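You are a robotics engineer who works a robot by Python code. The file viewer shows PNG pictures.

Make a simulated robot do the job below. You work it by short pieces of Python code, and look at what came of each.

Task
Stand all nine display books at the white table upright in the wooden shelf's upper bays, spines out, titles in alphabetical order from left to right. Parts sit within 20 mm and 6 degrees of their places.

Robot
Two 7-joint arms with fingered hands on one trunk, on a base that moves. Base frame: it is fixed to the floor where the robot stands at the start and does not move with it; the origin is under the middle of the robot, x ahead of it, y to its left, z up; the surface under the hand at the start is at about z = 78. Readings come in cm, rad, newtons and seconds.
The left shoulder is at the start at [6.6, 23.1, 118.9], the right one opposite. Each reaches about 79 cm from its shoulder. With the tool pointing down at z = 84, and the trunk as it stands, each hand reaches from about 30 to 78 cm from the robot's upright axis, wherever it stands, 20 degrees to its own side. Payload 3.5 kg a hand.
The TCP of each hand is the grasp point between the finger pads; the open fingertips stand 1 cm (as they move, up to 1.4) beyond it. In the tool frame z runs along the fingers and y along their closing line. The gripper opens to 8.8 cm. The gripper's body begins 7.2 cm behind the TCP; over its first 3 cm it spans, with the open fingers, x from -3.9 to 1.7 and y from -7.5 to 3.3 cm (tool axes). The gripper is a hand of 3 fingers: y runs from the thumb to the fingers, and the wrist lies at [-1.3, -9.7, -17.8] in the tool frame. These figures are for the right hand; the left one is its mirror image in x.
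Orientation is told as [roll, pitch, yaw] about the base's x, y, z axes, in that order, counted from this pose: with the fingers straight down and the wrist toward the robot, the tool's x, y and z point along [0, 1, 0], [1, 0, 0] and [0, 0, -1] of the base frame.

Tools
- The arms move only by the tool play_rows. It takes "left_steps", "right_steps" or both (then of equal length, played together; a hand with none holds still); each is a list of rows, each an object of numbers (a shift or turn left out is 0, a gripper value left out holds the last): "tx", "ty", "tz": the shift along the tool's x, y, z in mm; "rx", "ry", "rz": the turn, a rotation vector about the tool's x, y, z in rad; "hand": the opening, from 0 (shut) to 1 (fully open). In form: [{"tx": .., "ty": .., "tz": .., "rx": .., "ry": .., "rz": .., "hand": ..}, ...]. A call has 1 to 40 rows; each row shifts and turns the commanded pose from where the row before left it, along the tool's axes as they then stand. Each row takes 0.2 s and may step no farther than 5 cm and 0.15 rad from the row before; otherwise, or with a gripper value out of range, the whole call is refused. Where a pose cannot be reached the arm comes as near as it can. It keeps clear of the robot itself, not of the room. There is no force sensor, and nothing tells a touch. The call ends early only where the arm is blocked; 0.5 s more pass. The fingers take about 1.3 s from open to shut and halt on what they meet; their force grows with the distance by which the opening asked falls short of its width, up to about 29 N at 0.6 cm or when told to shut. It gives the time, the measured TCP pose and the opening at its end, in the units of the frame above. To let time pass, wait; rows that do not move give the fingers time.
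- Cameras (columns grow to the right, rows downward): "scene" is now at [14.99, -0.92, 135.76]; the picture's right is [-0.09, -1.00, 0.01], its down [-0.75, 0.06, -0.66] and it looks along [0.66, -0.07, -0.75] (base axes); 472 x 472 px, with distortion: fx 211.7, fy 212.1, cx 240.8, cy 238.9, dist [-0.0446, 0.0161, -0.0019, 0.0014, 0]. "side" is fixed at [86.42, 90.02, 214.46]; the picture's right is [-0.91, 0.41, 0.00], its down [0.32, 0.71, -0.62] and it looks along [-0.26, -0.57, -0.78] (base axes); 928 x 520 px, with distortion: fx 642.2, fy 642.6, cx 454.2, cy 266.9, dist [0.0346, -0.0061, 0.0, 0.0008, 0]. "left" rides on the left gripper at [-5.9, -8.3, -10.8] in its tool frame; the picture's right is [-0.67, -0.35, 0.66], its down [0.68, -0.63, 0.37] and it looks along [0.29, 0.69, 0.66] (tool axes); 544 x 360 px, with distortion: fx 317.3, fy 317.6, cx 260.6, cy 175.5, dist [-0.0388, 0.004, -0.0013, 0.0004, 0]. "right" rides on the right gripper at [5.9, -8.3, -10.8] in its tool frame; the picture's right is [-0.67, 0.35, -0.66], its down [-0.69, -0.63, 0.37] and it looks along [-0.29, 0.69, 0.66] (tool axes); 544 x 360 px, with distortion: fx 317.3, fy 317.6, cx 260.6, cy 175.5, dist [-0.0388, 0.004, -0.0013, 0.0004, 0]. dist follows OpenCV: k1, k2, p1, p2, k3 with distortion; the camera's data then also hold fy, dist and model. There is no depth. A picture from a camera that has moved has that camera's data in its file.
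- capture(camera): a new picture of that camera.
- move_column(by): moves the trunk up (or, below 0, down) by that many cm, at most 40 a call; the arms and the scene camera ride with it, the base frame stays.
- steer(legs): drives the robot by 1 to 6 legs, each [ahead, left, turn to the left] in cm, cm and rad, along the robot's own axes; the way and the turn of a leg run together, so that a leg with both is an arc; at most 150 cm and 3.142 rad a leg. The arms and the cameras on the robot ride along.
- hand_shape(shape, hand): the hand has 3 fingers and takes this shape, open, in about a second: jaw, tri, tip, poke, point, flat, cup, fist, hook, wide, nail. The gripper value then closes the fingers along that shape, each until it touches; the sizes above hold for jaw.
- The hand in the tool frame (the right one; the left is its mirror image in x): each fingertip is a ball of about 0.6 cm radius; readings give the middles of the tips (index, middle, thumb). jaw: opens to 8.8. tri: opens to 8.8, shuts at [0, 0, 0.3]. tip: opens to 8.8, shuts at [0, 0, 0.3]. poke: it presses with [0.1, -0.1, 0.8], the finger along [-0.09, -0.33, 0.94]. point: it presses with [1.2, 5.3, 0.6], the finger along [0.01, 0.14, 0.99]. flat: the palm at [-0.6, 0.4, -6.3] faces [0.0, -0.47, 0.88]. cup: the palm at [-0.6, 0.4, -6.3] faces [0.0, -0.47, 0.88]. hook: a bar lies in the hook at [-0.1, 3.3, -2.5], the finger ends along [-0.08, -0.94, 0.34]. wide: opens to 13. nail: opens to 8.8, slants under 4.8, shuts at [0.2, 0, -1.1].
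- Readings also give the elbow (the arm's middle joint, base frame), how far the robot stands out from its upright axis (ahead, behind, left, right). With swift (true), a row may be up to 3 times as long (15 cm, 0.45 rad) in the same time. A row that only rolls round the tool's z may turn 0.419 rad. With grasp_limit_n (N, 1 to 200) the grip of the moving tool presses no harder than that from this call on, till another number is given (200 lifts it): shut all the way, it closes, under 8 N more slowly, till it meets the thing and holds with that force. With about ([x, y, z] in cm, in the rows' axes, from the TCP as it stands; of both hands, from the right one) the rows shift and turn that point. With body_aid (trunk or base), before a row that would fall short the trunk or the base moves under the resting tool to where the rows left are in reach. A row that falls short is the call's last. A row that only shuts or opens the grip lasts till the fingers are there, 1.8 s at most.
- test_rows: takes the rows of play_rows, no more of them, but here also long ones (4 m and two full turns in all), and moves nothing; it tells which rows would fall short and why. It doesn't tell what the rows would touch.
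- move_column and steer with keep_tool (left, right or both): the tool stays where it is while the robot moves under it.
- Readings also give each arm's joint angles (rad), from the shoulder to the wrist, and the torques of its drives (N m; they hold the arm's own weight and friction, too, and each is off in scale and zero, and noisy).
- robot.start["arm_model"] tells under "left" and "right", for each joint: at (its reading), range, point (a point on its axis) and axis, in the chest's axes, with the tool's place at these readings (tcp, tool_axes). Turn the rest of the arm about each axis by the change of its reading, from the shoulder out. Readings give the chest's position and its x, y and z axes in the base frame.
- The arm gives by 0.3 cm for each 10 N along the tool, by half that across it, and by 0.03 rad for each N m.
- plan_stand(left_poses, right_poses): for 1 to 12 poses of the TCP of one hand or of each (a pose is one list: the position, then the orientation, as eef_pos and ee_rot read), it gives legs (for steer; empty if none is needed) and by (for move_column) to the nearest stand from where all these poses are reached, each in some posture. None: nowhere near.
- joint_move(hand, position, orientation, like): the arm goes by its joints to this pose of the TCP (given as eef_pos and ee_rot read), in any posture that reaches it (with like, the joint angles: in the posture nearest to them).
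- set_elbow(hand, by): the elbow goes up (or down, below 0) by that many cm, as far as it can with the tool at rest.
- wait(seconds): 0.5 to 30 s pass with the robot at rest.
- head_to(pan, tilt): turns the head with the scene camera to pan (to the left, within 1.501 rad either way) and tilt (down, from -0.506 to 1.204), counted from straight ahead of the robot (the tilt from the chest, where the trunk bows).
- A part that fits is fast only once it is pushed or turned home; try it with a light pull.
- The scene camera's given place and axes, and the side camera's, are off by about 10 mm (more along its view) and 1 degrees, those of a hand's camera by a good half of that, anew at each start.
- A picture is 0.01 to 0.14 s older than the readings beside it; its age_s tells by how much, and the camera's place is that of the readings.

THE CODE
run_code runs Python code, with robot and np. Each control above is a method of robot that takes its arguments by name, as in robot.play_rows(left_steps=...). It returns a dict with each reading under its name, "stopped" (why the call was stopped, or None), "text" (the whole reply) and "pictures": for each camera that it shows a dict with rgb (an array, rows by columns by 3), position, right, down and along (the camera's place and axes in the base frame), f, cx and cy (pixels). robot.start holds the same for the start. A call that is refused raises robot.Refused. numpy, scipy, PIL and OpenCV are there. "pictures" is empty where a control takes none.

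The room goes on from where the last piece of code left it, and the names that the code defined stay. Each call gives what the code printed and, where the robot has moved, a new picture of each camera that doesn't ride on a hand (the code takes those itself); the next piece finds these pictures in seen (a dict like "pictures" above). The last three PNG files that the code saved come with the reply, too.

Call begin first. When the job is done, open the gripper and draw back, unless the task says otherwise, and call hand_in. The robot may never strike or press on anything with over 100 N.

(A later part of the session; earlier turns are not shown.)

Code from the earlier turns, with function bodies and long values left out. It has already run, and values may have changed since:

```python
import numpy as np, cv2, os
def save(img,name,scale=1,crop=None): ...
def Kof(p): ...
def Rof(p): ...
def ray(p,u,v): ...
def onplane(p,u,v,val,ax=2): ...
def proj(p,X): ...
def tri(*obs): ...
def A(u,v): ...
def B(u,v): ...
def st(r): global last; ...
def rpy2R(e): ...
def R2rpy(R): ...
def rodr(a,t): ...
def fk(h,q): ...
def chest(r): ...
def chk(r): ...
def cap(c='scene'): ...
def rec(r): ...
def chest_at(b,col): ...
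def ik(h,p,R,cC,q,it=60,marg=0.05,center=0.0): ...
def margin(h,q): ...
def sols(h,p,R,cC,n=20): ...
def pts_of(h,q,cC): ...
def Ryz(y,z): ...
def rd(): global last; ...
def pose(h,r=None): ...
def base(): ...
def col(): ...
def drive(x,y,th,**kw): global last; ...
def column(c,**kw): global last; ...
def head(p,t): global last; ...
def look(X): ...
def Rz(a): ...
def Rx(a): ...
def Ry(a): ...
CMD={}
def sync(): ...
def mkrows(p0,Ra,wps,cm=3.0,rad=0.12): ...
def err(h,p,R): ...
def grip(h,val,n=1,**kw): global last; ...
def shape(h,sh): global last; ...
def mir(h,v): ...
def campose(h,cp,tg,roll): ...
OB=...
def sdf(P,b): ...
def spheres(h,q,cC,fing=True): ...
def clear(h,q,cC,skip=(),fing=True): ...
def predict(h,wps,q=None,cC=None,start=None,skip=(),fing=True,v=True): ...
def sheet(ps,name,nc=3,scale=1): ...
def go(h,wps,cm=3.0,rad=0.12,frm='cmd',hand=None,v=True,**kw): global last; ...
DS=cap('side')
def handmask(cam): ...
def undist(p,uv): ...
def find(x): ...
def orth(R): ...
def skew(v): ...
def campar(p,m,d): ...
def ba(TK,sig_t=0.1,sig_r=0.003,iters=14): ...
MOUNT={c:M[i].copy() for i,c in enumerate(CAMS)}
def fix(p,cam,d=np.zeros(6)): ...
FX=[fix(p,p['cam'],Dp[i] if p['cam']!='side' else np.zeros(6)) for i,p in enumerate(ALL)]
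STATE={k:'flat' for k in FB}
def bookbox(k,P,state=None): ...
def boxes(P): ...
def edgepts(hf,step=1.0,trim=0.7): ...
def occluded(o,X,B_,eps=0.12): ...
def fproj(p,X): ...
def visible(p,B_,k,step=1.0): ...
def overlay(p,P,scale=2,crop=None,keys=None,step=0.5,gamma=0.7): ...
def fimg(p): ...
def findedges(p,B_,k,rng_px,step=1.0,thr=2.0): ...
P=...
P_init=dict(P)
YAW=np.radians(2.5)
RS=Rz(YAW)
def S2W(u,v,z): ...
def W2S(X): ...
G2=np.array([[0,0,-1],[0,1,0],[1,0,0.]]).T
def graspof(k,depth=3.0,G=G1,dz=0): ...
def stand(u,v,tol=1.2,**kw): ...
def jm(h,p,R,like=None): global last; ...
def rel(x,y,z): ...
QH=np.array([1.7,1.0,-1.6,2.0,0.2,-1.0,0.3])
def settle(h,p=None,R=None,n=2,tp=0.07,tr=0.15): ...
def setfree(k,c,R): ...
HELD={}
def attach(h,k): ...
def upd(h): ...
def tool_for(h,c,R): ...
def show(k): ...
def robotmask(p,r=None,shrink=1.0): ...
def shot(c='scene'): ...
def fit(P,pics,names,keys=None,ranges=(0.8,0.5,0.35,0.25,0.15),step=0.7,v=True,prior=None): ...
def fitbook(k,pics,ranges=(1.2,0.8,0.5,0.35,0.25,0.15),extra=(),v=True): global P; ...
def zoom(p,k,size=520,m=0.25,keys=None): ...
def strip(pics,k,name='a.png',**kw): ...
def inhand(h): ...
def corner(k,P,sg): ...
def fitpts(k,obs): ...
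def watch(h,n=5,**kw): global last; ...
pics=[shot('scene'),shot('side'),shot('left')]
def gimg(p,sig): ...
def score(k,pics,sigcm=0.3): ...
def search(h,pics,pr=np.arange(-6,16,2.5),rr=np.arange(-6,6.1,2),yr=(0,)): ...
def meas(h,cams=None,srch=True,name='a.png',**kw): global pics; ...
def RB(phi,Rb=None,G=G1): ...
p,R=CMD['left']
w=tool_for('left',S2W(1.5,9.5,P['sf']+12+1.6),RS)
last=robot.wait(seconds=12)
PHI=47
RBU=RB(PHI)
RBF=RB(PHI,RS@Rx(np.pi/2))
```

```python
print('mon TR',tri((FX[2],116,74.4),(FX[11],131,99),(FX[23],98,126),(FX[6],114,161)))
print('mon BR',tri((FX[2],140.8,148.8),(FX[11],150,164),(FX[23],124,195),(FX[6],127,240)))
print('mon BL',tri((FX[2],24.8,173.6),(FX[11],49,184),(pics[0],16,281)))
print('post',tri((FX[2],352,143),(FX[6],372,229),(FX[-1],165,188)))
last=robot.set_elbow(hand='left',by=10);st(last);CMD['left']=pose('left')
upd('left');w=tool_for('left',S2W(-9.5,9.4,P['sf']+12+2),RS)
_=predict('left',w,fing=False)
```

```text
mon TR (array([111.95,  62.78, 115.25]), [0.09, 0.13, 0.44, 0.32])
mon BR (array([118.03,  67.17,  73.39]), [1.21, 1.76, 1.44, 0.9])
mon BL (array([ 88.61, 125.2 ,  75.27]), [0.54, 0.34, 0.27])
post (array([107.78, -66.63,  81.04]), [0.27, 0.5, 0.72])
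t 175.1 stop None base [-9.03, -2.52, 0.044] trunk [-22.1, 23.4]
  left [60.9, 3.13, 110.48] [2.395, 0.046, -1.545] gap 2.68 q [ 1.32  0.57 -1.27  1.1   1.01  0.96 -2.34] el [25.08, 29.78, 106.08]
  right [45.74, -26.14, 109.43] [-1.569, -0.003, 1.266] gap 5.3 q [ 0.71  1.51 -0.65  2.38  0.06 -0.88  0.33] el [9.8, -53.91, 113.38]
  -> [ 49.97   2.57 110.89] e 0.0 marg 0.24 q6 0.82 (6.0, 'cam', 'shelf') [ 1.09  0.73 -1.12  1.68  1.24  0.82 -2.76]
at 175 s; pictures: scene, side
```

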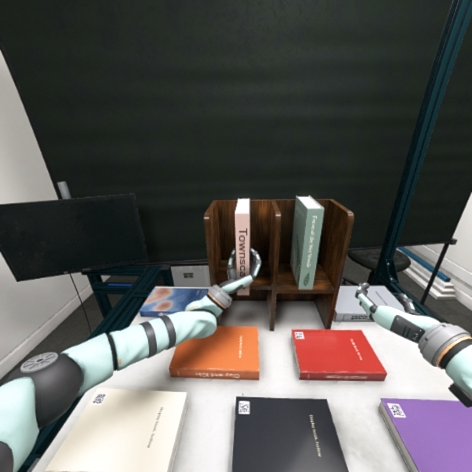

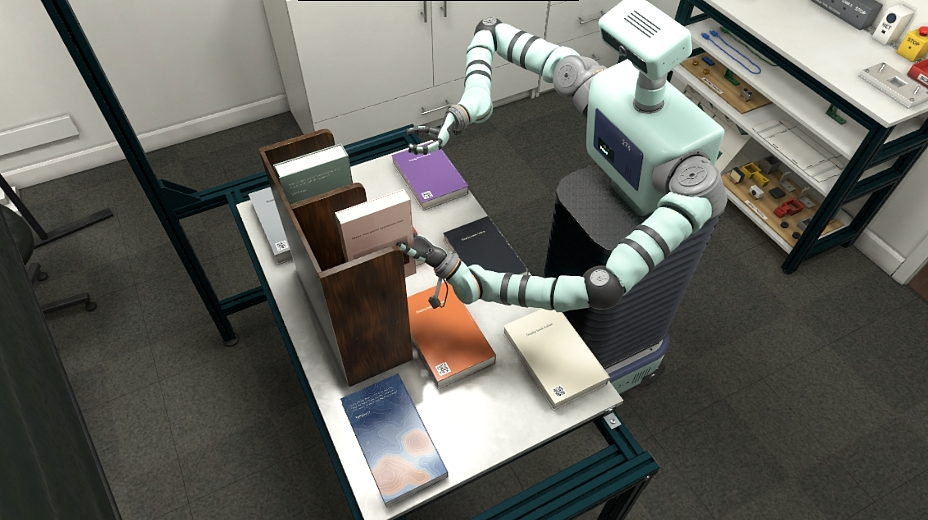

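```python
OB['monitor']=(np.array([105,95,95.]),np.eye(3),np.array([20,35,25]));OB['post']=(np.array([108,-67,130.]),np.eye(3),np.array([7,7,60]))
OB['table']=(S2W(-7,0.5,74),RS,np.array([32.2,64,4]));OB['shelf']=(S2W(8.2,0,99),RS,np.array([8.2,20,21.2]));OB['books']=(S2W(-8,0,80),RS,np.array([30,50,2.1]))
go('left',w,cm=1.2)
w2=tool_for('left',S2W(-11,30,P['sf']+12+2),RS)
predict('left',w2,fing=False)
go('left',w2,cm=1.5)
meas('left',srch=False,name='a.png')
stand(-72,-6);upd('left');show('pink')
hp,hR=graspof('green',3.2,G2,dz=0.5)
wp=[(hp-RS@[11,0,0],hR),(hp,hR),(hp-RS@[6,0,0],hR),(hp-RS@[6,0,0],RB(47,G=G2))]
q,e=ik('right',*wp[0],chest(last),QH);print(q,e)
_=predict('right',wp,q=q,start=wp[0],fing=False)
```

```text
left at [ 49.94   2.59 110.8 ] err [-0.03  0.02 -0.09] [-0.08  0.07 -0.13] gap 2.57 q [ 1.07  0.73 -1.1   1.7   1.24  0.8  -2.76] col 22.1
  -> [ 47.57  23.09 110.89] e 0.0 marg 0.32 q6 0.83 (11.5, 'wrist', 'books') [ 0.96  1.26 -1.15  1.76  0.89  1.1  -2.29]
left at [ 47.59  23.13 110.79] err [ 0.02  0.04 -0.1 ] [-0.14  0.01 -0.13] gap 2.63 q [ 0.97  1.28 -1.16  1.77  0.9   1.11 -2.3 ] col 22.1
fit n 331 med 0.56 
pink S [-10.91  29.97 110.77] yaw,pitch,roll [-0.24  0.51  0.21] u -18.4 -3.42 v 28.17 31.76 zmin 98.69
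 in hand: centre [-3.18 -0.15  2.89] rot(book axes) deg [-1.73 47.82  2.14] gap 2.63 [-0.5   1.85  0.35  0.8   1.92  0.38 -0.08 -2.33  0.3 ]
stand [-71.72  -6.14] 0.049
pink S [ -9.98  16.95 110.83] yaw,pitch,roll [-0.23  0.68  0.33] u -17.5 -2.45 v 15.13 18.76 zmin 98.73
[ 1.57  0.95 -1.42  1.83 -0.1  -0.68  0.52] 0.00018381228663127435
  -> [ 56.93 -16.08 109.88] e 0.0 marg 0.69 q6 0.68 (13.1, 'palm', 'shelf') [ 1.57  0.95 -1.42  1.83 -0.1  -0.68  0.52]
  -> [ 67.92 -15.6  109.88] e 0.01 marg 0.86 q6 0.25 (2.1, 'palm', 'shelf') [ 1.55  0.72 -1.32  1.24 -0.4  -0.25  0.53]
  -> [ 61.92 -15.87 109.88] e 0.01 marg 0.92 q6 0.39 (5.1, 'palm', 'shelf') [ 1.58  0.86 -1.42  1.59 -0.22 -0.51  0.54]
  -> [ 61.92 -15.87 109.88] e 0.02 marg 0.94 q6 0.53 (3.2, 'cam', 'shelf') [ 1.23  0.56 -1.15  1.13 -1.71 -0.93  1.3 ]
at 183 s; pictures: scene, side, a.png
```

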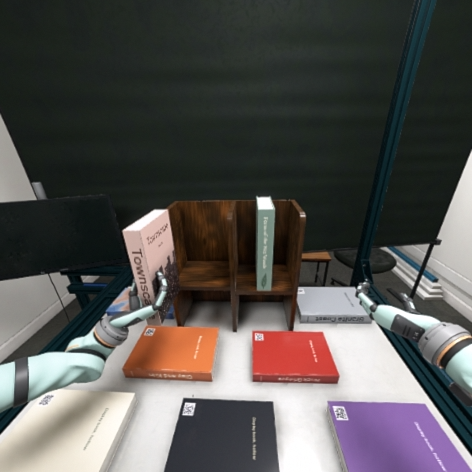

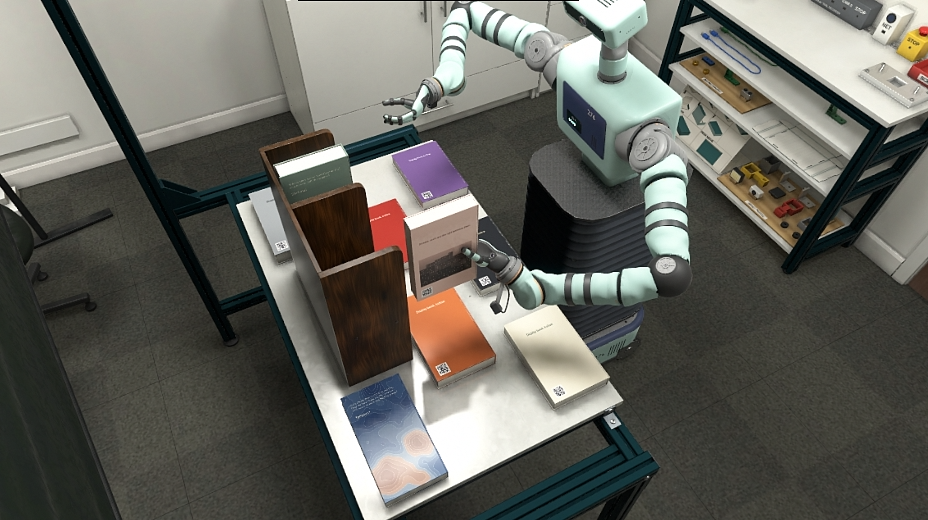

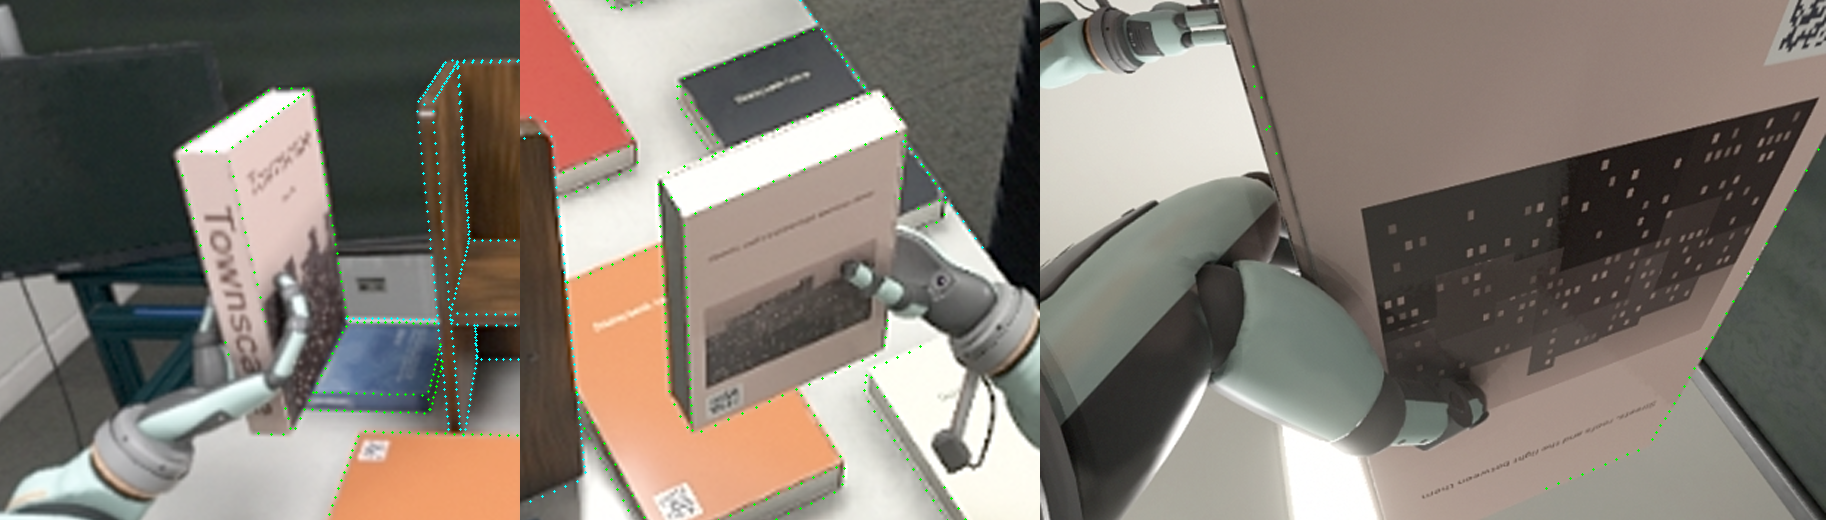

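```python
def elbow(h,by):
    global last; last=robot.set_elbow(hand=h,by=float(by));print('elbow',last[h+'_elbow'],np.array(last[h+'_joint angles']),last['stopped'])
def opening(w): return float(np.clip(w/8.8,0,1))
grip('right',opening(7.0))
predict('right',wp[0],fing=False)
go('right',wp[0],cm=3)
if last['right_elbow'][2]<120: elbow('right',122-last['right_elbow'][2])
settle('right',*wp[0])
go('right',wp[1],cm=1.5);settle('right')
grip('right',0.0,grasp_limit_n=10);watch('right',3)
attach('right','green')
p,R=CMD['right'];go('right',(p+RS@[-5.5,0,0.15],R),cm=0.7)
meas('right',pr=np.arange(-4,5,2),rr=(-2,0,2))
```

```text
right gap 7.06 [ 0.53  4.04  0.37 -0.89  4.12  0.24 -0.04 -4.16  0.33] None
  -> [ 56.93 -16.08 109.88] e 0.0 marg 0.19 q6 0.62 (13.1, 'palm', 'shelf') [ 1.26  0.85 -1.    1.82  0.16 -0.62 -0.06]
right at [ 56.8  -16.01 109.79] err [-0.13  0.07 -0.09] [-0.17 -0.08 -0.05] gap 7.07 q [ 1.25  0.85 -0.99  1.84  0.17 -0.64 -0.07] col 21.9
elbow [27.85, -50.77, 122.48] [ 1.81  0.95 -1.75  1.84 -0.23 -0.79  0.91] None
right settled S [ -7.64  -9.68 109.93] err [-0.05 -0.03  0.05] [-0.12  0.15  0.06] q [ 1.81  0.95 -1.76  1.84 -0.23 -0.78  0.91]
right at [ 67.81 -15.47 110.07] err [-0.11  0.13  0.19] [-0.12  0.15  0.06] gap 7.07 q [ 1.7   0.74 -1.62  1.26 -0.64 -0.37  1.07] col 22.5
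right settled S [  3.52  -9.65 110.04] err [0.11 0.01 0.16] [ 0.29  0.   -0.05] q [ 1.69  0.74 -1.59  1.25 -0.67 -0.37  1.07]
right gap 3.97 [ 0.46  2.39  0.26 -0.92  2.51  0.25  0.11 -2.79  0.26] None
195.4 3.81 [ 0.46  2.39  0.26 -0.91  2.44  0.29  0.   -2.81  0.35] [ 0.06 -0.79 -0.21]
195.7 3.81 [ 0.46  2.39  0.26 -0.91  2.44  0.29  0.   -2.81  0.35] [ 0.03 -0.68 -0.18]
196.0 3.81 [ 0.46  2.39  0.26 -0.91  2.44  0.29  0.   -2.81  0.35] [ 0.01 -0.63 -0.15]
right at [ 62.71 -15.68 110.1 ] err [0.29 0.16 0.07] [ 0.29 -0.06  0.  ] gap 3.8 q [ 1.77  0.86 -1.71  1.56 -0.4  -0.59  0.98] col 22.5
fit n 257 med 0.49 
green S [  2.5   -9.77 109.84] yaw,pitch,roll [ 0.48 -0.08  0.61] u -5.09 10.09 v -12.19 -7.35 zmin 97.57
 in hand: centre [ 0.26 -0.28  4.29] rot(book axes) deg [ 0.32 -0.    0.34] gap 3.8 [ 0.46  2.39  0.26 -0.91  2.44  0.29  0.16 -2.79  0.28]
at 198 s; pictures: scene, side, a.png
```

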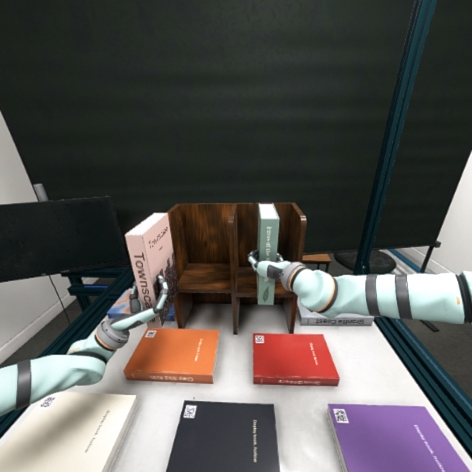

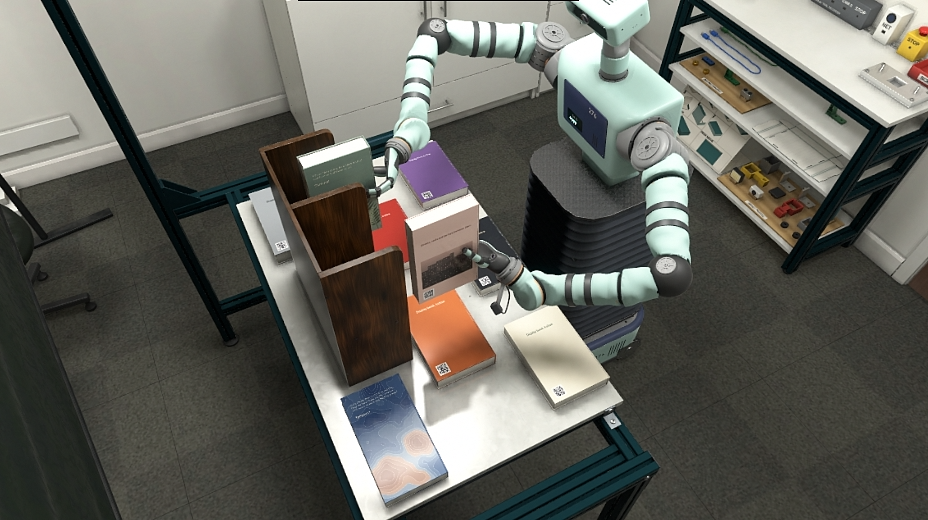

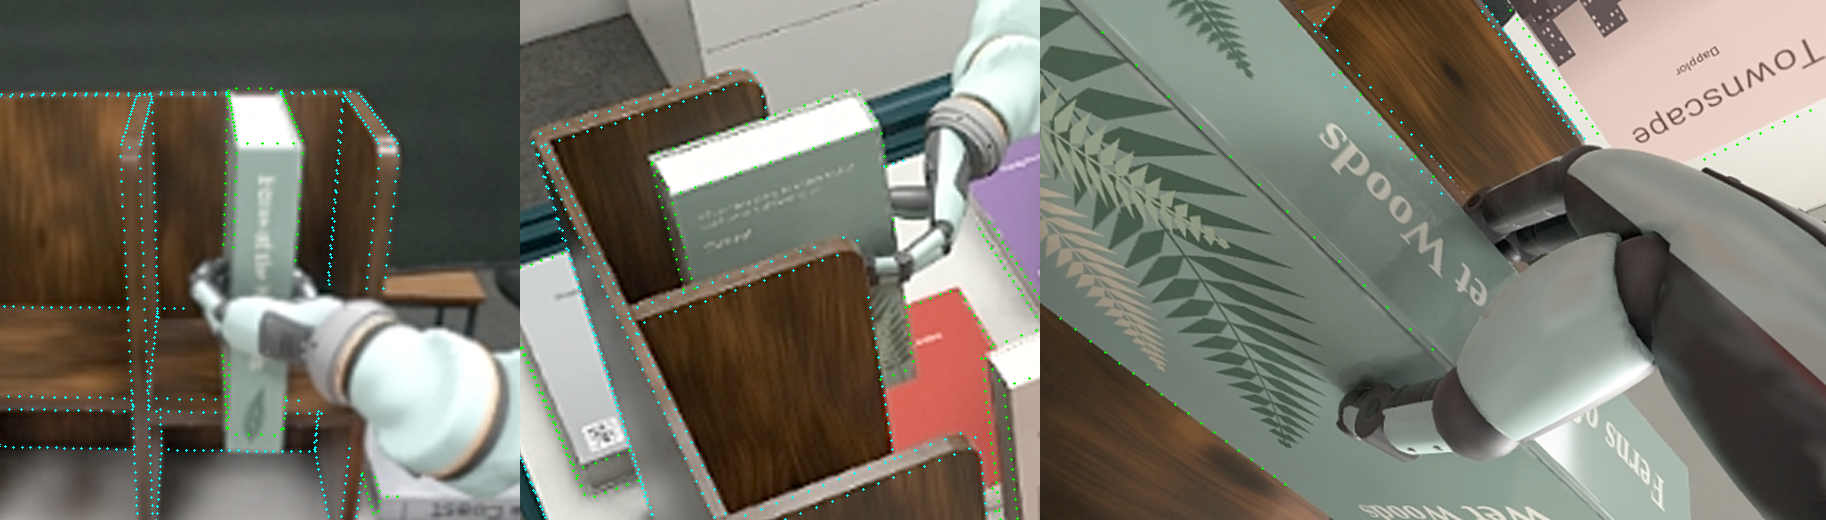

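```python
def floorz(v,P_=None): P_=P_ or P;return P_['sf'] if v>0 else P_['sf2']
def bookbox(k,P,state=None):
    g=lambda n,d=0:P.get(k+'.'+n,d);state=state or STATE[k];hf=np.array([g('W'),g('T'),g('H')])/2
    if state=='flat':return np.array([g('x'),g('y'),P['tz']+hf[1]]),Rz(g('yaw'))@Rx(np.pi/2),hf
    if state=='up':return np.array([g('x'),g('y'),floorz(W2S([g('x'),g('y'),0])[1],P)+hf[2]]),Rz(g('yaw')),hf
    return np.array([g('x'),g('y'),g('z')]),Rz(g('yaw'))@Ry(g('pitch'))@Rx(g('roll')),hf
def boxes(P):
    B_={};Rt=Rz(P['tyaw']);B_['table']=(np.array([P['tx'],P['ty'],P['tz']])+Rt@[P['td']/2,0,-P['tt']/2],Rt,np.array([P['td'],P['tw'],P['tt']])/2)
    Rs=Rz(P['syaw']);o=np.array([P['sx'],P['sy'],0])
    def bx(x0,x1,y0,y1,z0,z1):return o+Rs@[(x0+x1)/2,(y0+y1)/2,(z0+z1)/2],Rs,np.array([x1-x0,y1-y0,z1-z0])/2
    w=P['sw']/2;b=P['sb'];m=P['sm']/2;d=P['sd'];dy=P['sdy']
    B_['sL']=bx(0,d,w-b,w,P['tz'],P['stop']);B_['sR']=bx(0,d,-w,-w+b,P['tz'],P['stop']);B_['sM']=bx(0,d-P['sbk'],dy-m,dy+m,P['tz'],P['stop'])
    B_['sB']=bx(d-P['sbk'],d,-w+b,w-b,P['tz'],P['stop'])
    B_['sF1']=bx(P['sfs'],d-P['sbk'],dy+m,w-b,P['sf']-P['sft'],P['sf']);B_['sF2']=bx(P['sfs'],d-P['sbk'],-w+b,dy-m,P['sf2']-P['sft'],P['sf2'])
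    for k in STATE:
        if STATE[k]!='gone':B_[k]=bookbox(k,P)
    return B_
SHELF=['sL','sR','sM','sB','sF1','sF2']
ST_now=dict(STATE);STATE.update(green='up',pink='free')
Q=dict(P_init);Q.update({'sf2':95.75,'green.H':25.86,'pink.pitch':0})
Q=fit(Q,FX,['sx','sy','syaw','sd','sw','sb','sm','sf','sf2','sft','stop','sbk','sfs','sdy','green.H','green.T','green.W','green.x','green.y','pink.z','pink.y','pink.x','pink.H','pink.T','pink.W','pink.roll'],keys=SHELF+['green','pink'],ranges=(0.4,0.25,0.15),step=1.0,v=2)
Q2=fit(Q,FX[24:43],['sx','sy','sw','sb','sm','sf','sf2','sft','green.H','green.T','green.W','green.x','green.y','pink.z','pink.y','pink.x','pink.H','pink.T','pink.W','pink.roll'],keys=SHELF+['green','pink'],ranges=(0.25,0.15),step=1.0,v=2)
sheet([overlay(FX[i],Q,1.6,step=1) for i in(26,28,38,39)],'b.png',2)
STATE.update(ST_now);P_init=Q
for k in Q:
    if k[0]=='s' or k in('green.H','green.T','green.W'):P[k]=Q[k]
P['green.z']-=0.7;fitbook('green',pics);inhand('right');strip(pics,'green')
```

```text
fit n 28120 med 0.58 sx=64.09(±0.00) sy=-6.10(±0.00) syaw=2.53(±0.01) sd=16.42(±0.01) sw=39.97(±0.00) sb=1.39(±0.00) sm=1.43(±0.00) sf=97.16(±0.00) sf2=95.80(±0.00) sft=1.43(±0.01) stop=120.16(±0.00) sbk=0.75(±0.01) sfs=0.06(±0.01) sdy=-0.01(±0.00) green.H=25.82(±0.01) green.T=4.43(±0.00) green.W=15.13(±0.02) green.x=72.27(±0.01) green.y=-15.40(±0.00) pink.z=107.60(±0.01) pink.y=3.85(±0.00) pink.x=71.46(±0.01) pink.H=24.01(±0.01) pink.T=3.45(±0.00) pink.W=14.75(±0.02) pink.roll=39.10(±0.02)
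fit n 6882 med 0.59 sx=64.08(±0.00) sy=-6.10(±0.00) sw=39.99(±0.01) sb=1.40(±0.00) sm=1.42(±0.00) sf=97.16(±0.01) sf2=95.79(±0.01) sft=1.40(±0.01) green.H=25.86(±0.01) green.T=4.39(±0.01) green.W=15.23(±0.03) green.x=72.33(±0.01) green.y=-15.40(±0.00) pink.z=107.60(±0.01) pink.y=3.86(±0.01) pink.x=71.46(±0.01) pink.H=23.99(±0.02) pink.T=3.39(±0.01) pink.W=14.75(±0.02) pink.roll=39.09(±0.02)
fit n 270 med 0.44 
green S [  2.49  -9.77 109.18] yaw,pitch,roll [ 0.51 -0.03  0.55] u -5.1 10.08 v -12.18 -7.37 zmin 96.24
 in hand: centre [ 0.93 -0.28  4.29] rot(book axes) deg [0.26 0.04 0.36] gap 3.8 [ 0.46  2.39  0.26 -0.91  2.44  0.29  0.16 -2.79  0.28]
at 198 s; pictures: b.png, a.png
```

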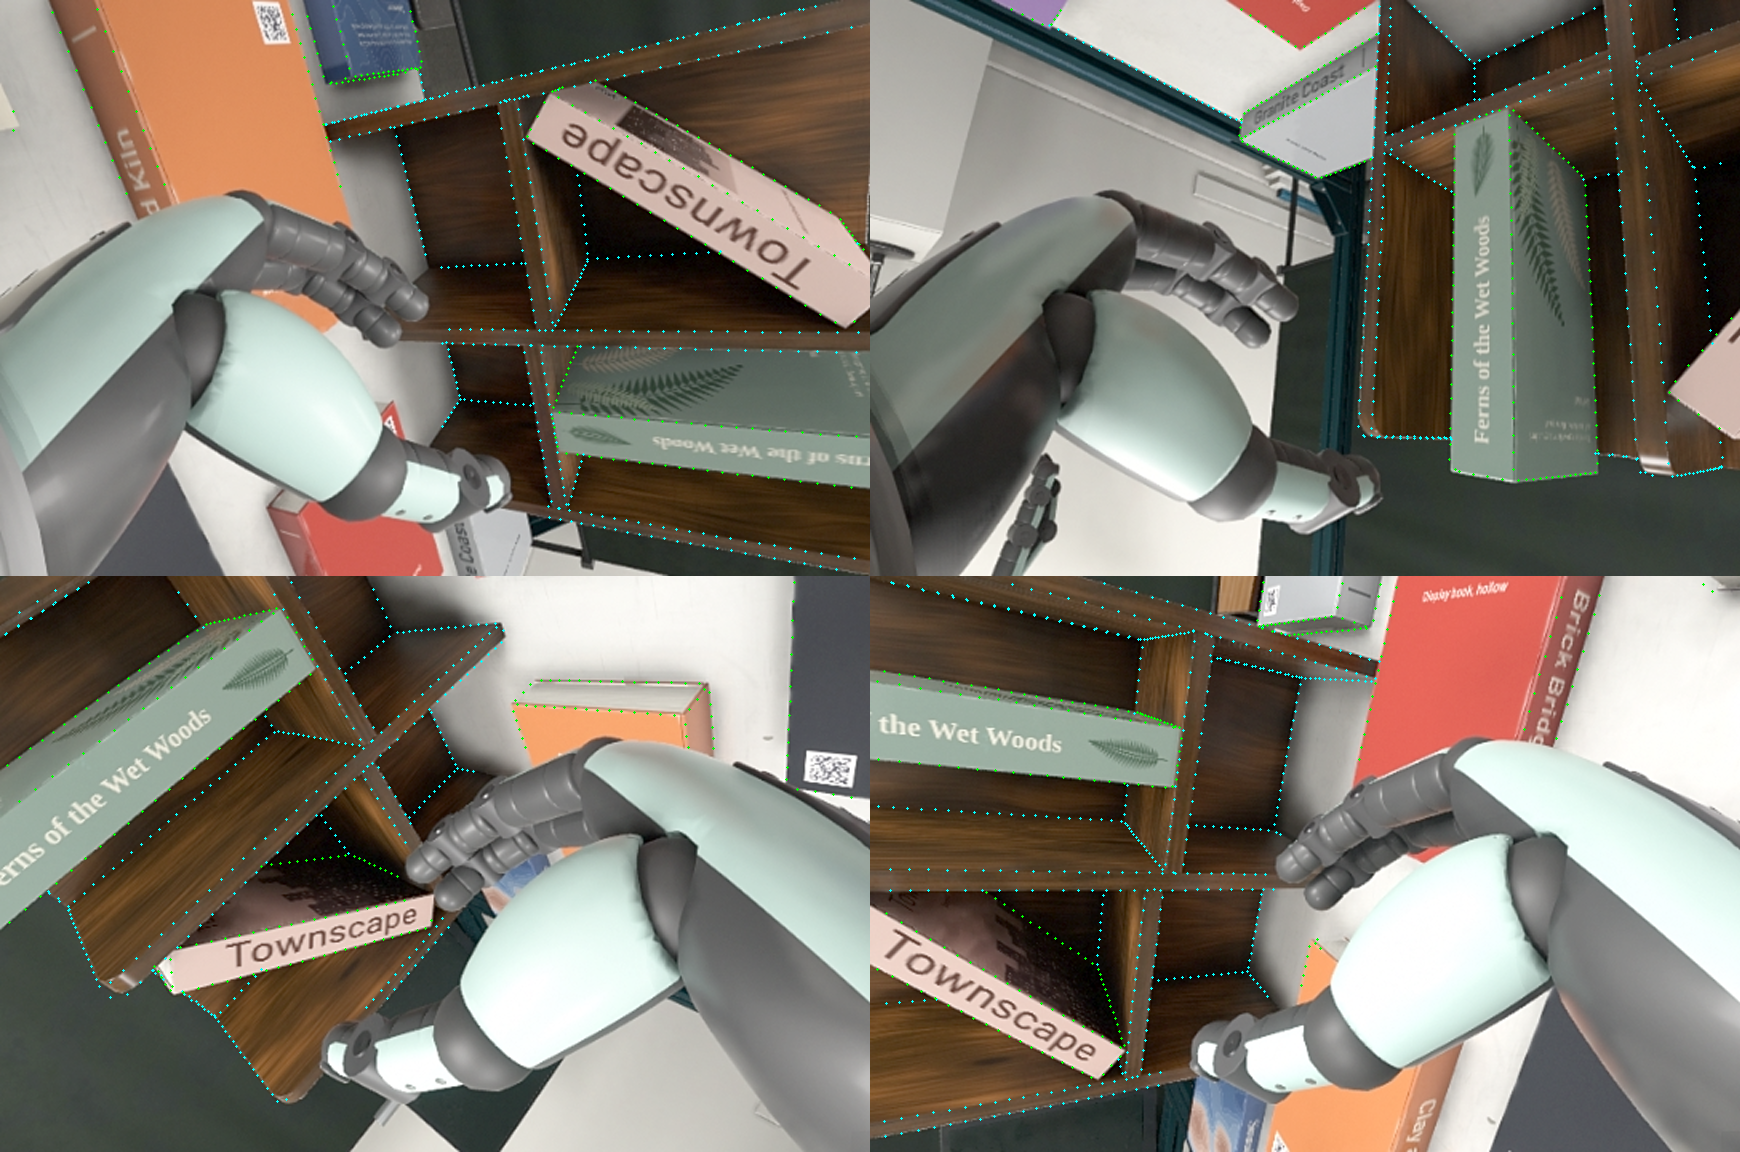

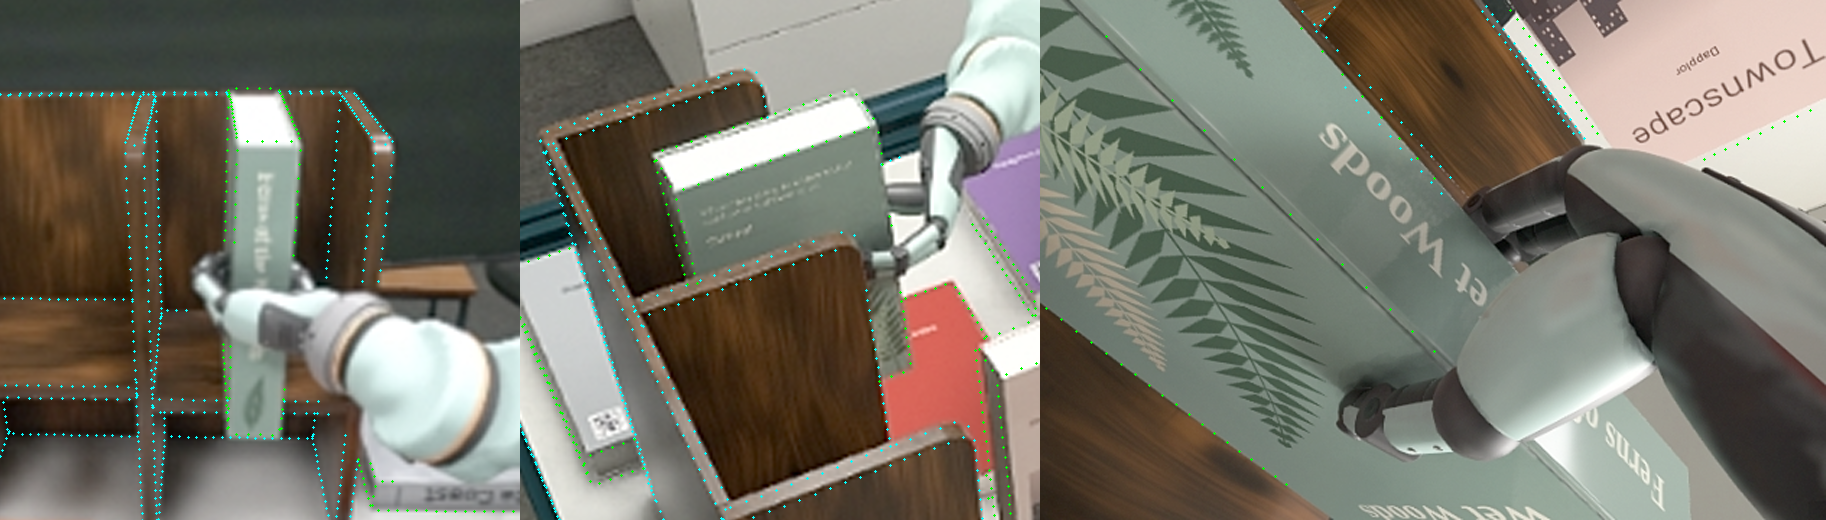

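```python
def fitcam(p,Pm,keys,ranges=(0.4,0.25,0.15),st_=0.08,sr=0.002,step=1.0):
    d=np.zeros(6);B_=boxes(Pm);mask=p.get('mask');raw=p['raw'];cam=p['cam']
    def mk(d):
        q=fix(raw,cam,d);q['fi']=fimg(p)
        if mask is not None:q['mask']=mask
        return q
    for rc in ranges:
        q=mk(d);obs=[]
        for k in keys:
            pxcm=q['f']/np.linalg.norm(B_[k][0]-q['position']);e=findedges(q,B_,k,float(np.clip(round(2*rc*pxcm)/2,1.5,12)),step)
            if e is not None and len(e[0]):c,R,hf=B_[k];obs.append((c+(e[0]*hf)@R.T,)+e[1:])
        if not obs:return p,d
        X,n,tg,w0=[np.concatenate([o[i] for o in obs]) for i in range(4)]
        f=lambda d:((fproj(mk(d),X)-tg)*n).sum(1)/0.5
        r=f(d);hs=[0.02]*3+[5e-4]*3;J=np.array([(f(d+np.eye(6)[j]*hs[j])-r)/hs[j] for j in range(6)]).T;dx=np.zeros(6);pw=1/np.array([st_]*3+[sr]*3)**2
        for c in(3,2,1.2,1.2):
            w=0.3*w0**2/(1+((r+J@dx)/c)**2);dx=-np.linalg.solve(J.T@(J*w[:,None])+np.diag(pw),J.T@(w*r)+pw*d)
        d=d+dx
    return mk(d),d
ST_now=dict(STATE);STATE.update(green='up',pink='free')
q,d=fitcam(fix(DS,'side'),P_init,list(boxes(P_init)),st_=1,sr=0.02,step=0.5);print(d[:3],np.degrees(d[3:]))
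STATE.update(ST_now);MOUNT['side']=MOUNT['side']+d
for p in pics:
    q,d=fitcam(p,P,SHELF+['table','orange','red','black']);print(p['cam'],d[:3],np.degrees(d[3:]))
pics=[shot(c) for c in('scene','side','right')]
fitbook('green',pics,ranges=(0.4,0.25,0.15));inhand('right')
for c in range(3):
    fitbook('green',[p for i,p in enumerate(pics) if i!=c],ranges=(0.25,0.15))
fitbook('green',pics,ranges=(0.4,0.25,0.15));inhand('right')
```

```text
[0.08 0.65 0.15] [ 0.18 -0.03 -0.13]
scene [-0.01 -0.03 -0.01] [-0.01 -0.03 -0.01]
side [ 0.04 -0.03  0.01] [-0.01 -0.02  0.02]
right [-0.04 -0.02 -0.02] [ 0.06 -0.06 -0.01]
fit n 274 med 0.25 
green S [  2.52  -9.78 108.8 ] yaw,pitch,roll [0.54 0.16 0.68] u -5.11 10.14 v -12.22 -7.34 zmin 95.85
 in hand: centre [ 1.3  -0.29  4.31] rot(book axes) deg [0.4  0.24 0.39] gap 3.8 [ 0.46  2.39  0.26 -0.91  2.44  0.29  0.16 -2.79  0.28]
fit n 140 med 0.21 
green S [  2.49  -9.81 108.82] yaw,pitch,roll [0.69 0.34 0.63] u -5.18 10.16 v -12.26 -7.36 zmin 95.85
fit n 179 med 0.28 
green S [  2.55  -9.78 108.68] yaw,pitch,roll [0.54 0.32 0.74] u -5.11 10.21 v -12.23 -7.32 zmin 95.71
fit n 234 med 0.22 
green S [  2.51  -9.77 108.8 ] yaw,pitch,roll [0.25 0.24 0.76] u -5.12 10.14 v -12.19 -7.35 zmin 95.83
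fit n 274 med 0.26 
green S [  2.52  -9.78 108.8 ] yaw,pitch,roll [0.54 0.16 0.68] u -5.11 10.14 v -12.22 -7.34 zmin 95.85
 in hand: centre [ 1.3  -0.29  4.31] rot(book axes) deg [0.4  0.23 0.39] gap 3.8 [ 0.46  2.39  0.26 -0.91  2.44  0.29  0.16 -2.79  0.28]
at 198 s; pictures: none, as the robot has not moved
```

```python
p,R=CMD['right'];w=(p+RS@[-0.3,0,0.2],RB(44,G=G2))
predict('right',w,fing=False)
go('right',w,cm=0.5,rad=0.06)
HELD['right']=('green',*[x for x in (pose('right')[1].T@(bookbox('green',P)[0]-pose('right')[0]),pose('right')[1].T@bookbox('green',P)[1])])
meas('right',pr=np.arange(-8,4,2),rr=(-2,0,2),name='b.png')
p,R=CMD['right'];go('right',(p+RS@[0,0,1.6],R),cm=0.4)
meas('right',pr=np.arange(-2,10,2),rr=(-2,0,2))
```

```text
-> [ 62.12 -15.86 110.23] e 0.0 marg 0.92 q6 0.66 (3.6, 'cam', 'shelf') [ 1.44  0.63 -1.56  1.17 -1.22 -1.16  1.32]
right at [ 62.35 -15.77 110.3 ] err [0.23 0.09 0.07] [ 0.1   0.28 -0.14] gap 3.77 q [ 1.45  0.64 -1.57  1.18 -1.21 -1.16  1.31] col 22.5
fit n 257 med 0.33 
green S [  2.2   -9.85 109.42] yaw,pitch,roll [ 0.26 -4.71  1.01] u -6.41 10.81 v -12.33 -7.37 zmin 95.9
 in hand: centre [ 3.65 -0.26  2.55] rot(book axes) deg [ 1.03 39.02  0.07] gap 3.77 [ 0.46  2.39  0.26 -0.75  2.37  0.3   0.04 -2.8   0.36]
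right at [ 62.23 -15.8  111.9 ] err [0.11 0.06 0.07] [ 0.39  0.17 -0.2 ] gap 3.77 q [ 1.47  0.66 -1.55  1.23 -1.19 -1.13  1.28] col 22.5
fit n 259 med 0.36 
green S [  2.09  -9.9  111.07] yaw,pitch,roll [-0.14 -5.01  0.9 ] u -6.58 10.76 v -12.33 -7.47 zmin 97.52
 in hand: centre [ 3.62 -0.29  2.58] rot(book axes) deg [ 0.51 38.84 -0.08] gap 3.77 [ 0.46  2.39  0.26 -0.75  2.37  0.3   0.04 -2.8   0.36]
at 202 s; pictures: scene, side, b.png, a.png
```

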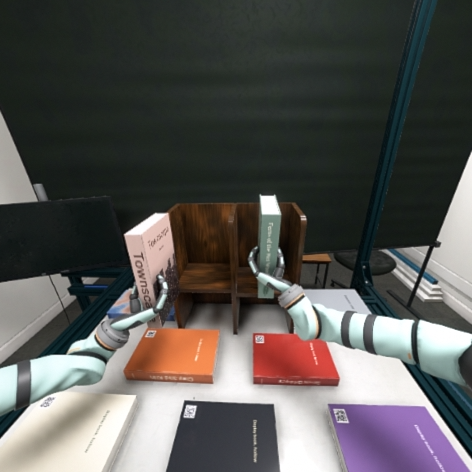

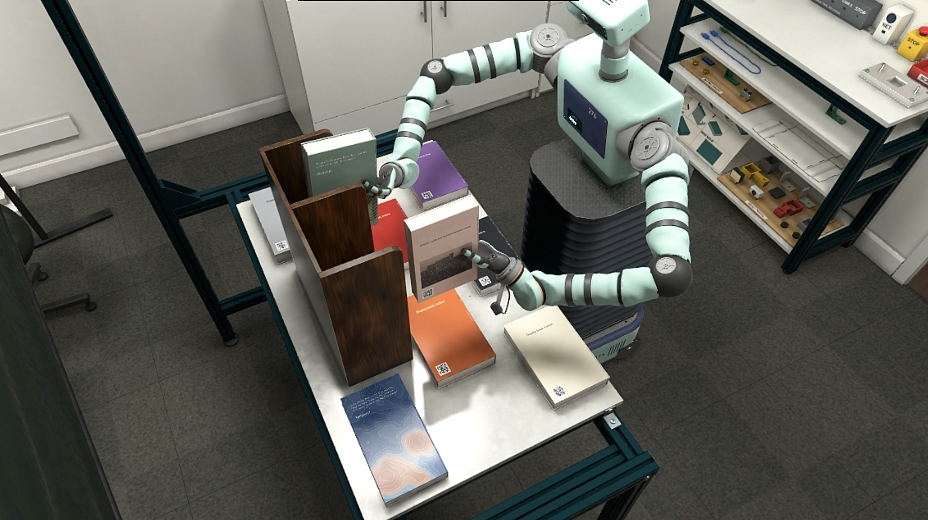

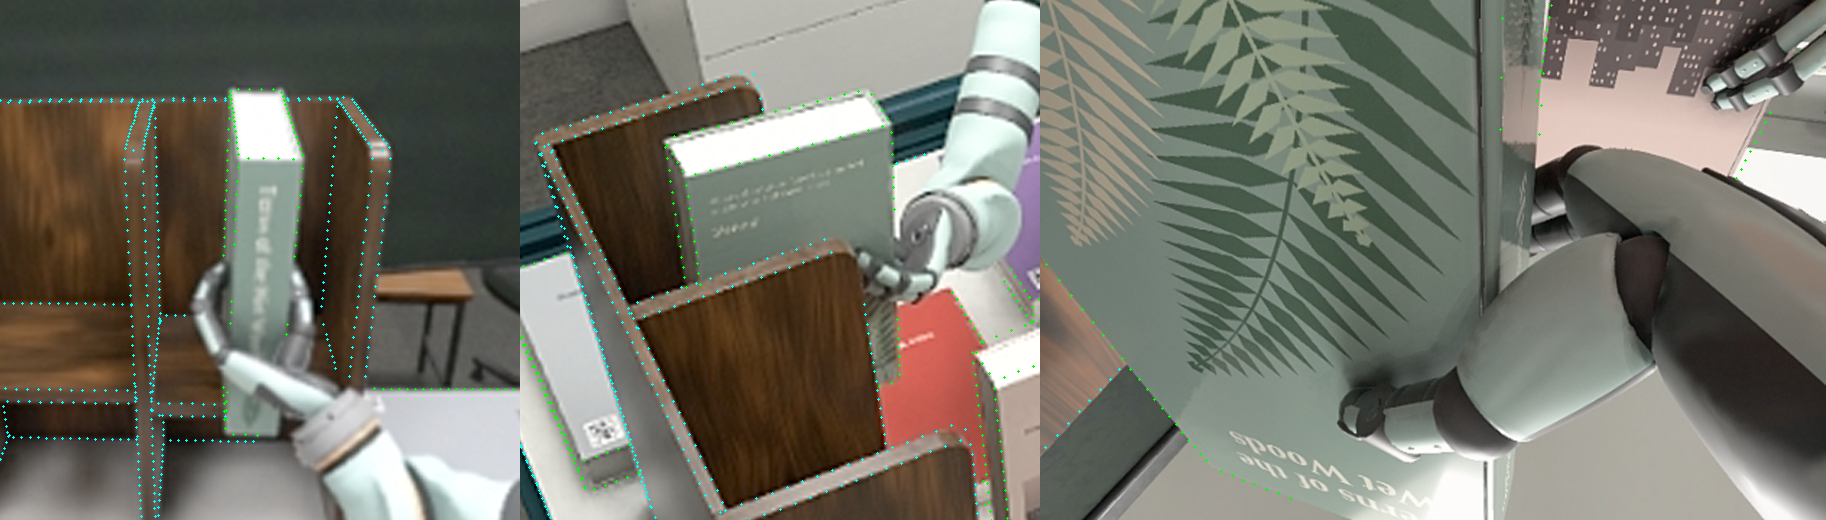

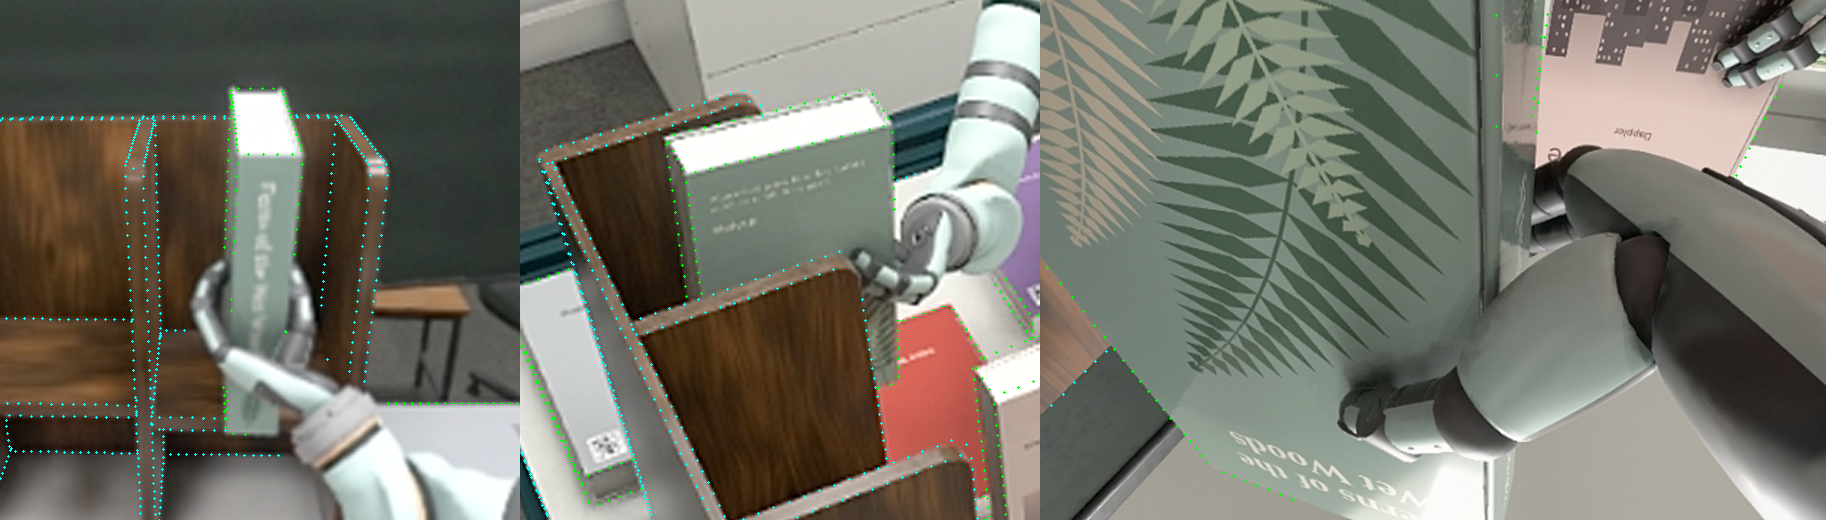

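```python
def bookto(h,u,v,dz,R=None,fl=None):
    k=HELD[h][0];return tool_for(h,S2W(u,v,(fl or floorz(v))+P[k+'.H']/2+dz),RS if R is None else R)
sync()
go('left',bookto('left',-13.5,17,2),cm=1.2)
w=[bookto('right',1,-9.7,3),bookto('right',-11.5,-9.7,3)]
predict('right',w,fing=False);go('right',w,cm=1.2,rad=0.05)
stand(-71,9);upd('left');upd('right');show('pink');show('green')
VG=7.94
go('right',bookto('right',-9.5,VG,1.2),cm=1.2);settle('right')
meas('right',srch=False)
```

```text
left at [ 45.6   10.04 111.24] err [ 0.03 -0.01  0.09] [ 0.15 -0.05 -0.03] gap 2.71 q [ 0.89  1.33 -1.13  1.9   0.92  1.13 -2.4 ] col 22.5
  -> [ 61.22 -15.64 112.91] e 0.0 marg 1.02 q6 1.03 (5.6, 'cam', 'shelf') [ 1.49  0.73 -1.55  1.36 -1.1  -1.03  1.18]
  -> [ 48.73 -16.18 112.91] e 0.0 marg 0.56 q6 1.06 (8.7, 'cam', 'shelf') [ 1.39  0.92 -1.51  1.95 -0.86 -1.19  0.76]
right at [ 48.72 -16.27 112.91] err [-0.01 -0.09  0.  ] [0.21 0.1  0.35] gap 3.76 q [ 1.43  0.93 -1.55  1.97 -0.83 -1.21  0.78] col 22.5
stand [-71.51   8.59] 0.043
pink S [-12.79  32.23 111.18] yaw,pitch,roll [-0.14  0.    0.03] u -20.17 -5.41 v 30.48 33.97 zmin 99.18
green S [-10.97   5.39 111.76] yaw,pitch,roll [0.35 0.09 0.1 ] u -18.57 -3.37 v 3.11 7.67 zmin 98.84
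right at [ 50.13   1.52 112.34] err [ 0.17 -0.01 -0.14] [ 0.16 -0.13  0.18] gap 3.76 q [ 1.44  0.83 -1.53  1.87 -0.83 -1.2   0.76] col 22.4
right settled S [-13.8    8.29 112.42] err [-0.02  0.05 -0.06] [-0.01  0.03 -0.34] q [ 1.43  0.82 -1.53  1.87 -0.82 -1.2   0.74]
fit n 247 med 0.28 
green S [ -9.43   8.04 111.34] yaw,pitch,roll [-0.63 -0.28  0.04] u -17.08 -1.78 v 5.73 10.34 zmin 98.4
 in hand: centre [ 3.58 -0.22  2.73] rot(book axes) deg [ 0.47 38.52 -0.39] gap 3.76 [ 0.46  2.39  0.26 -0.88  2.42  0.25 -0.07 -2.79  0.29]
at 211 s; pictures: scene, side, a.png
```

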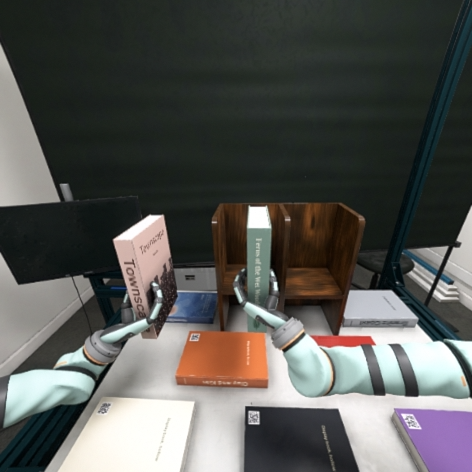

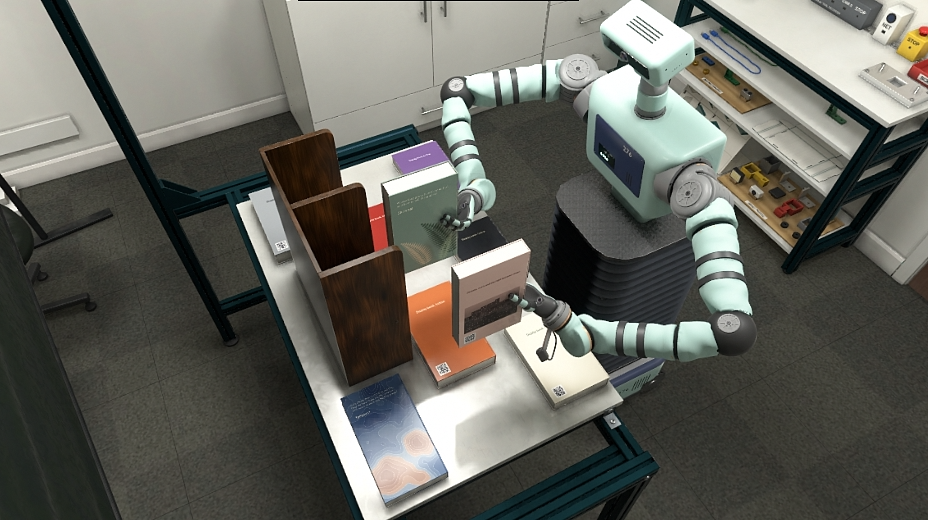

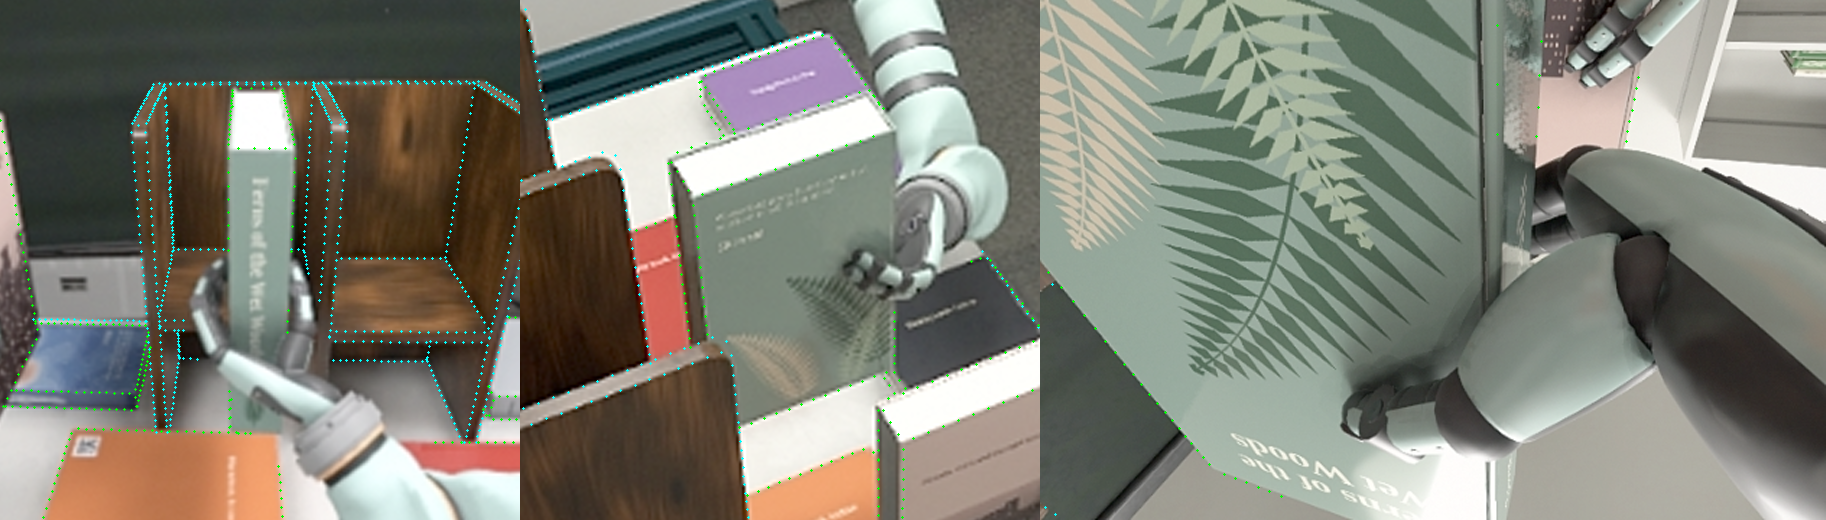

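```python
w=bookto('right',4.0,VG,0.8);predict('right',w,fing=False)
go('right',w,cm=1.2);settle('right',n=1)
go('right',bookto('right',4.0,VG,-0.05),cm=0.3)
p,R=CMD['right'];upd('right')
w=(p,RB(8,G=G2));predict('right',w,fing=False);go('right',w,rad=0.06)
attach('right','green')
meas('right',pr=np.arange(-4,5,2),rr=(0,))
```

```text
-> [ 63.37   2.02 111.97] e 0.01 marg 0.8 q6 1.02 (2.7, 'cam', 'shelf') [ 1.52  0.6  -1.57  1.17 -1.13 -1.02  1.26]
right at [ 63.57   2.18 111.87] err [ 0.2   0.16 -0.1 ] [-0.23 -0.29 -0.11] gap 3.84 q [ 1.52  0.6  -1.57  1.19 -1.13 -1.02  1.24] col 22.4
right settled S [ -0.34   8.02 111.93] err [ 0.03 -0.13 -0.04] [ 0.15  0.13 -0.17] q [ 1.52  0.61 -1.56  1.21 -1.12 -1.02  1.23]
right at [ 63.32   2.14 111.23] err [-0.05  0.12  0.11] [ 0.21  0.01 -0.12] gap 3.84 q [ 1.5   0.6  -1.56  1.19 -1.13 -1.03  1.24] col 22.4
  -> [ 63.37   2.02 111.12] e 0.0 marg 0.99 q6 0.63 (4.3, 'cam', 'shelf') [ 1.66  0.76 -1.58  1.46 -0.52 -0.63  0.91]
right at [ 63.17   2.1  111.22] err [-0.2   0.08  0.1 ] [ 0.35 -0.13  0.15] gap 3.76 q [ 1.68  0.77 -1.59  1.48 -0.5  -0.65  0.92] col 22.4
fit n 271 med 0.42 
green S [  3.86   7.94 110.09] yaw,pitch,roll [-0.14 -0.23  0.69] u -3.76 11.48 v 5.55 10.33 zmin 97.13
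 in hand: centre [ 1.74 -0.32  4.22] rot(book axes) deg [ 0.33  7.92 -0.31] gap 3.76 [ 0.53  2.44  0.43 -0.86  2.42  0.36 -0.07 -2.79  0.22]
at 217 s; pictures: scene, side, a.png
```

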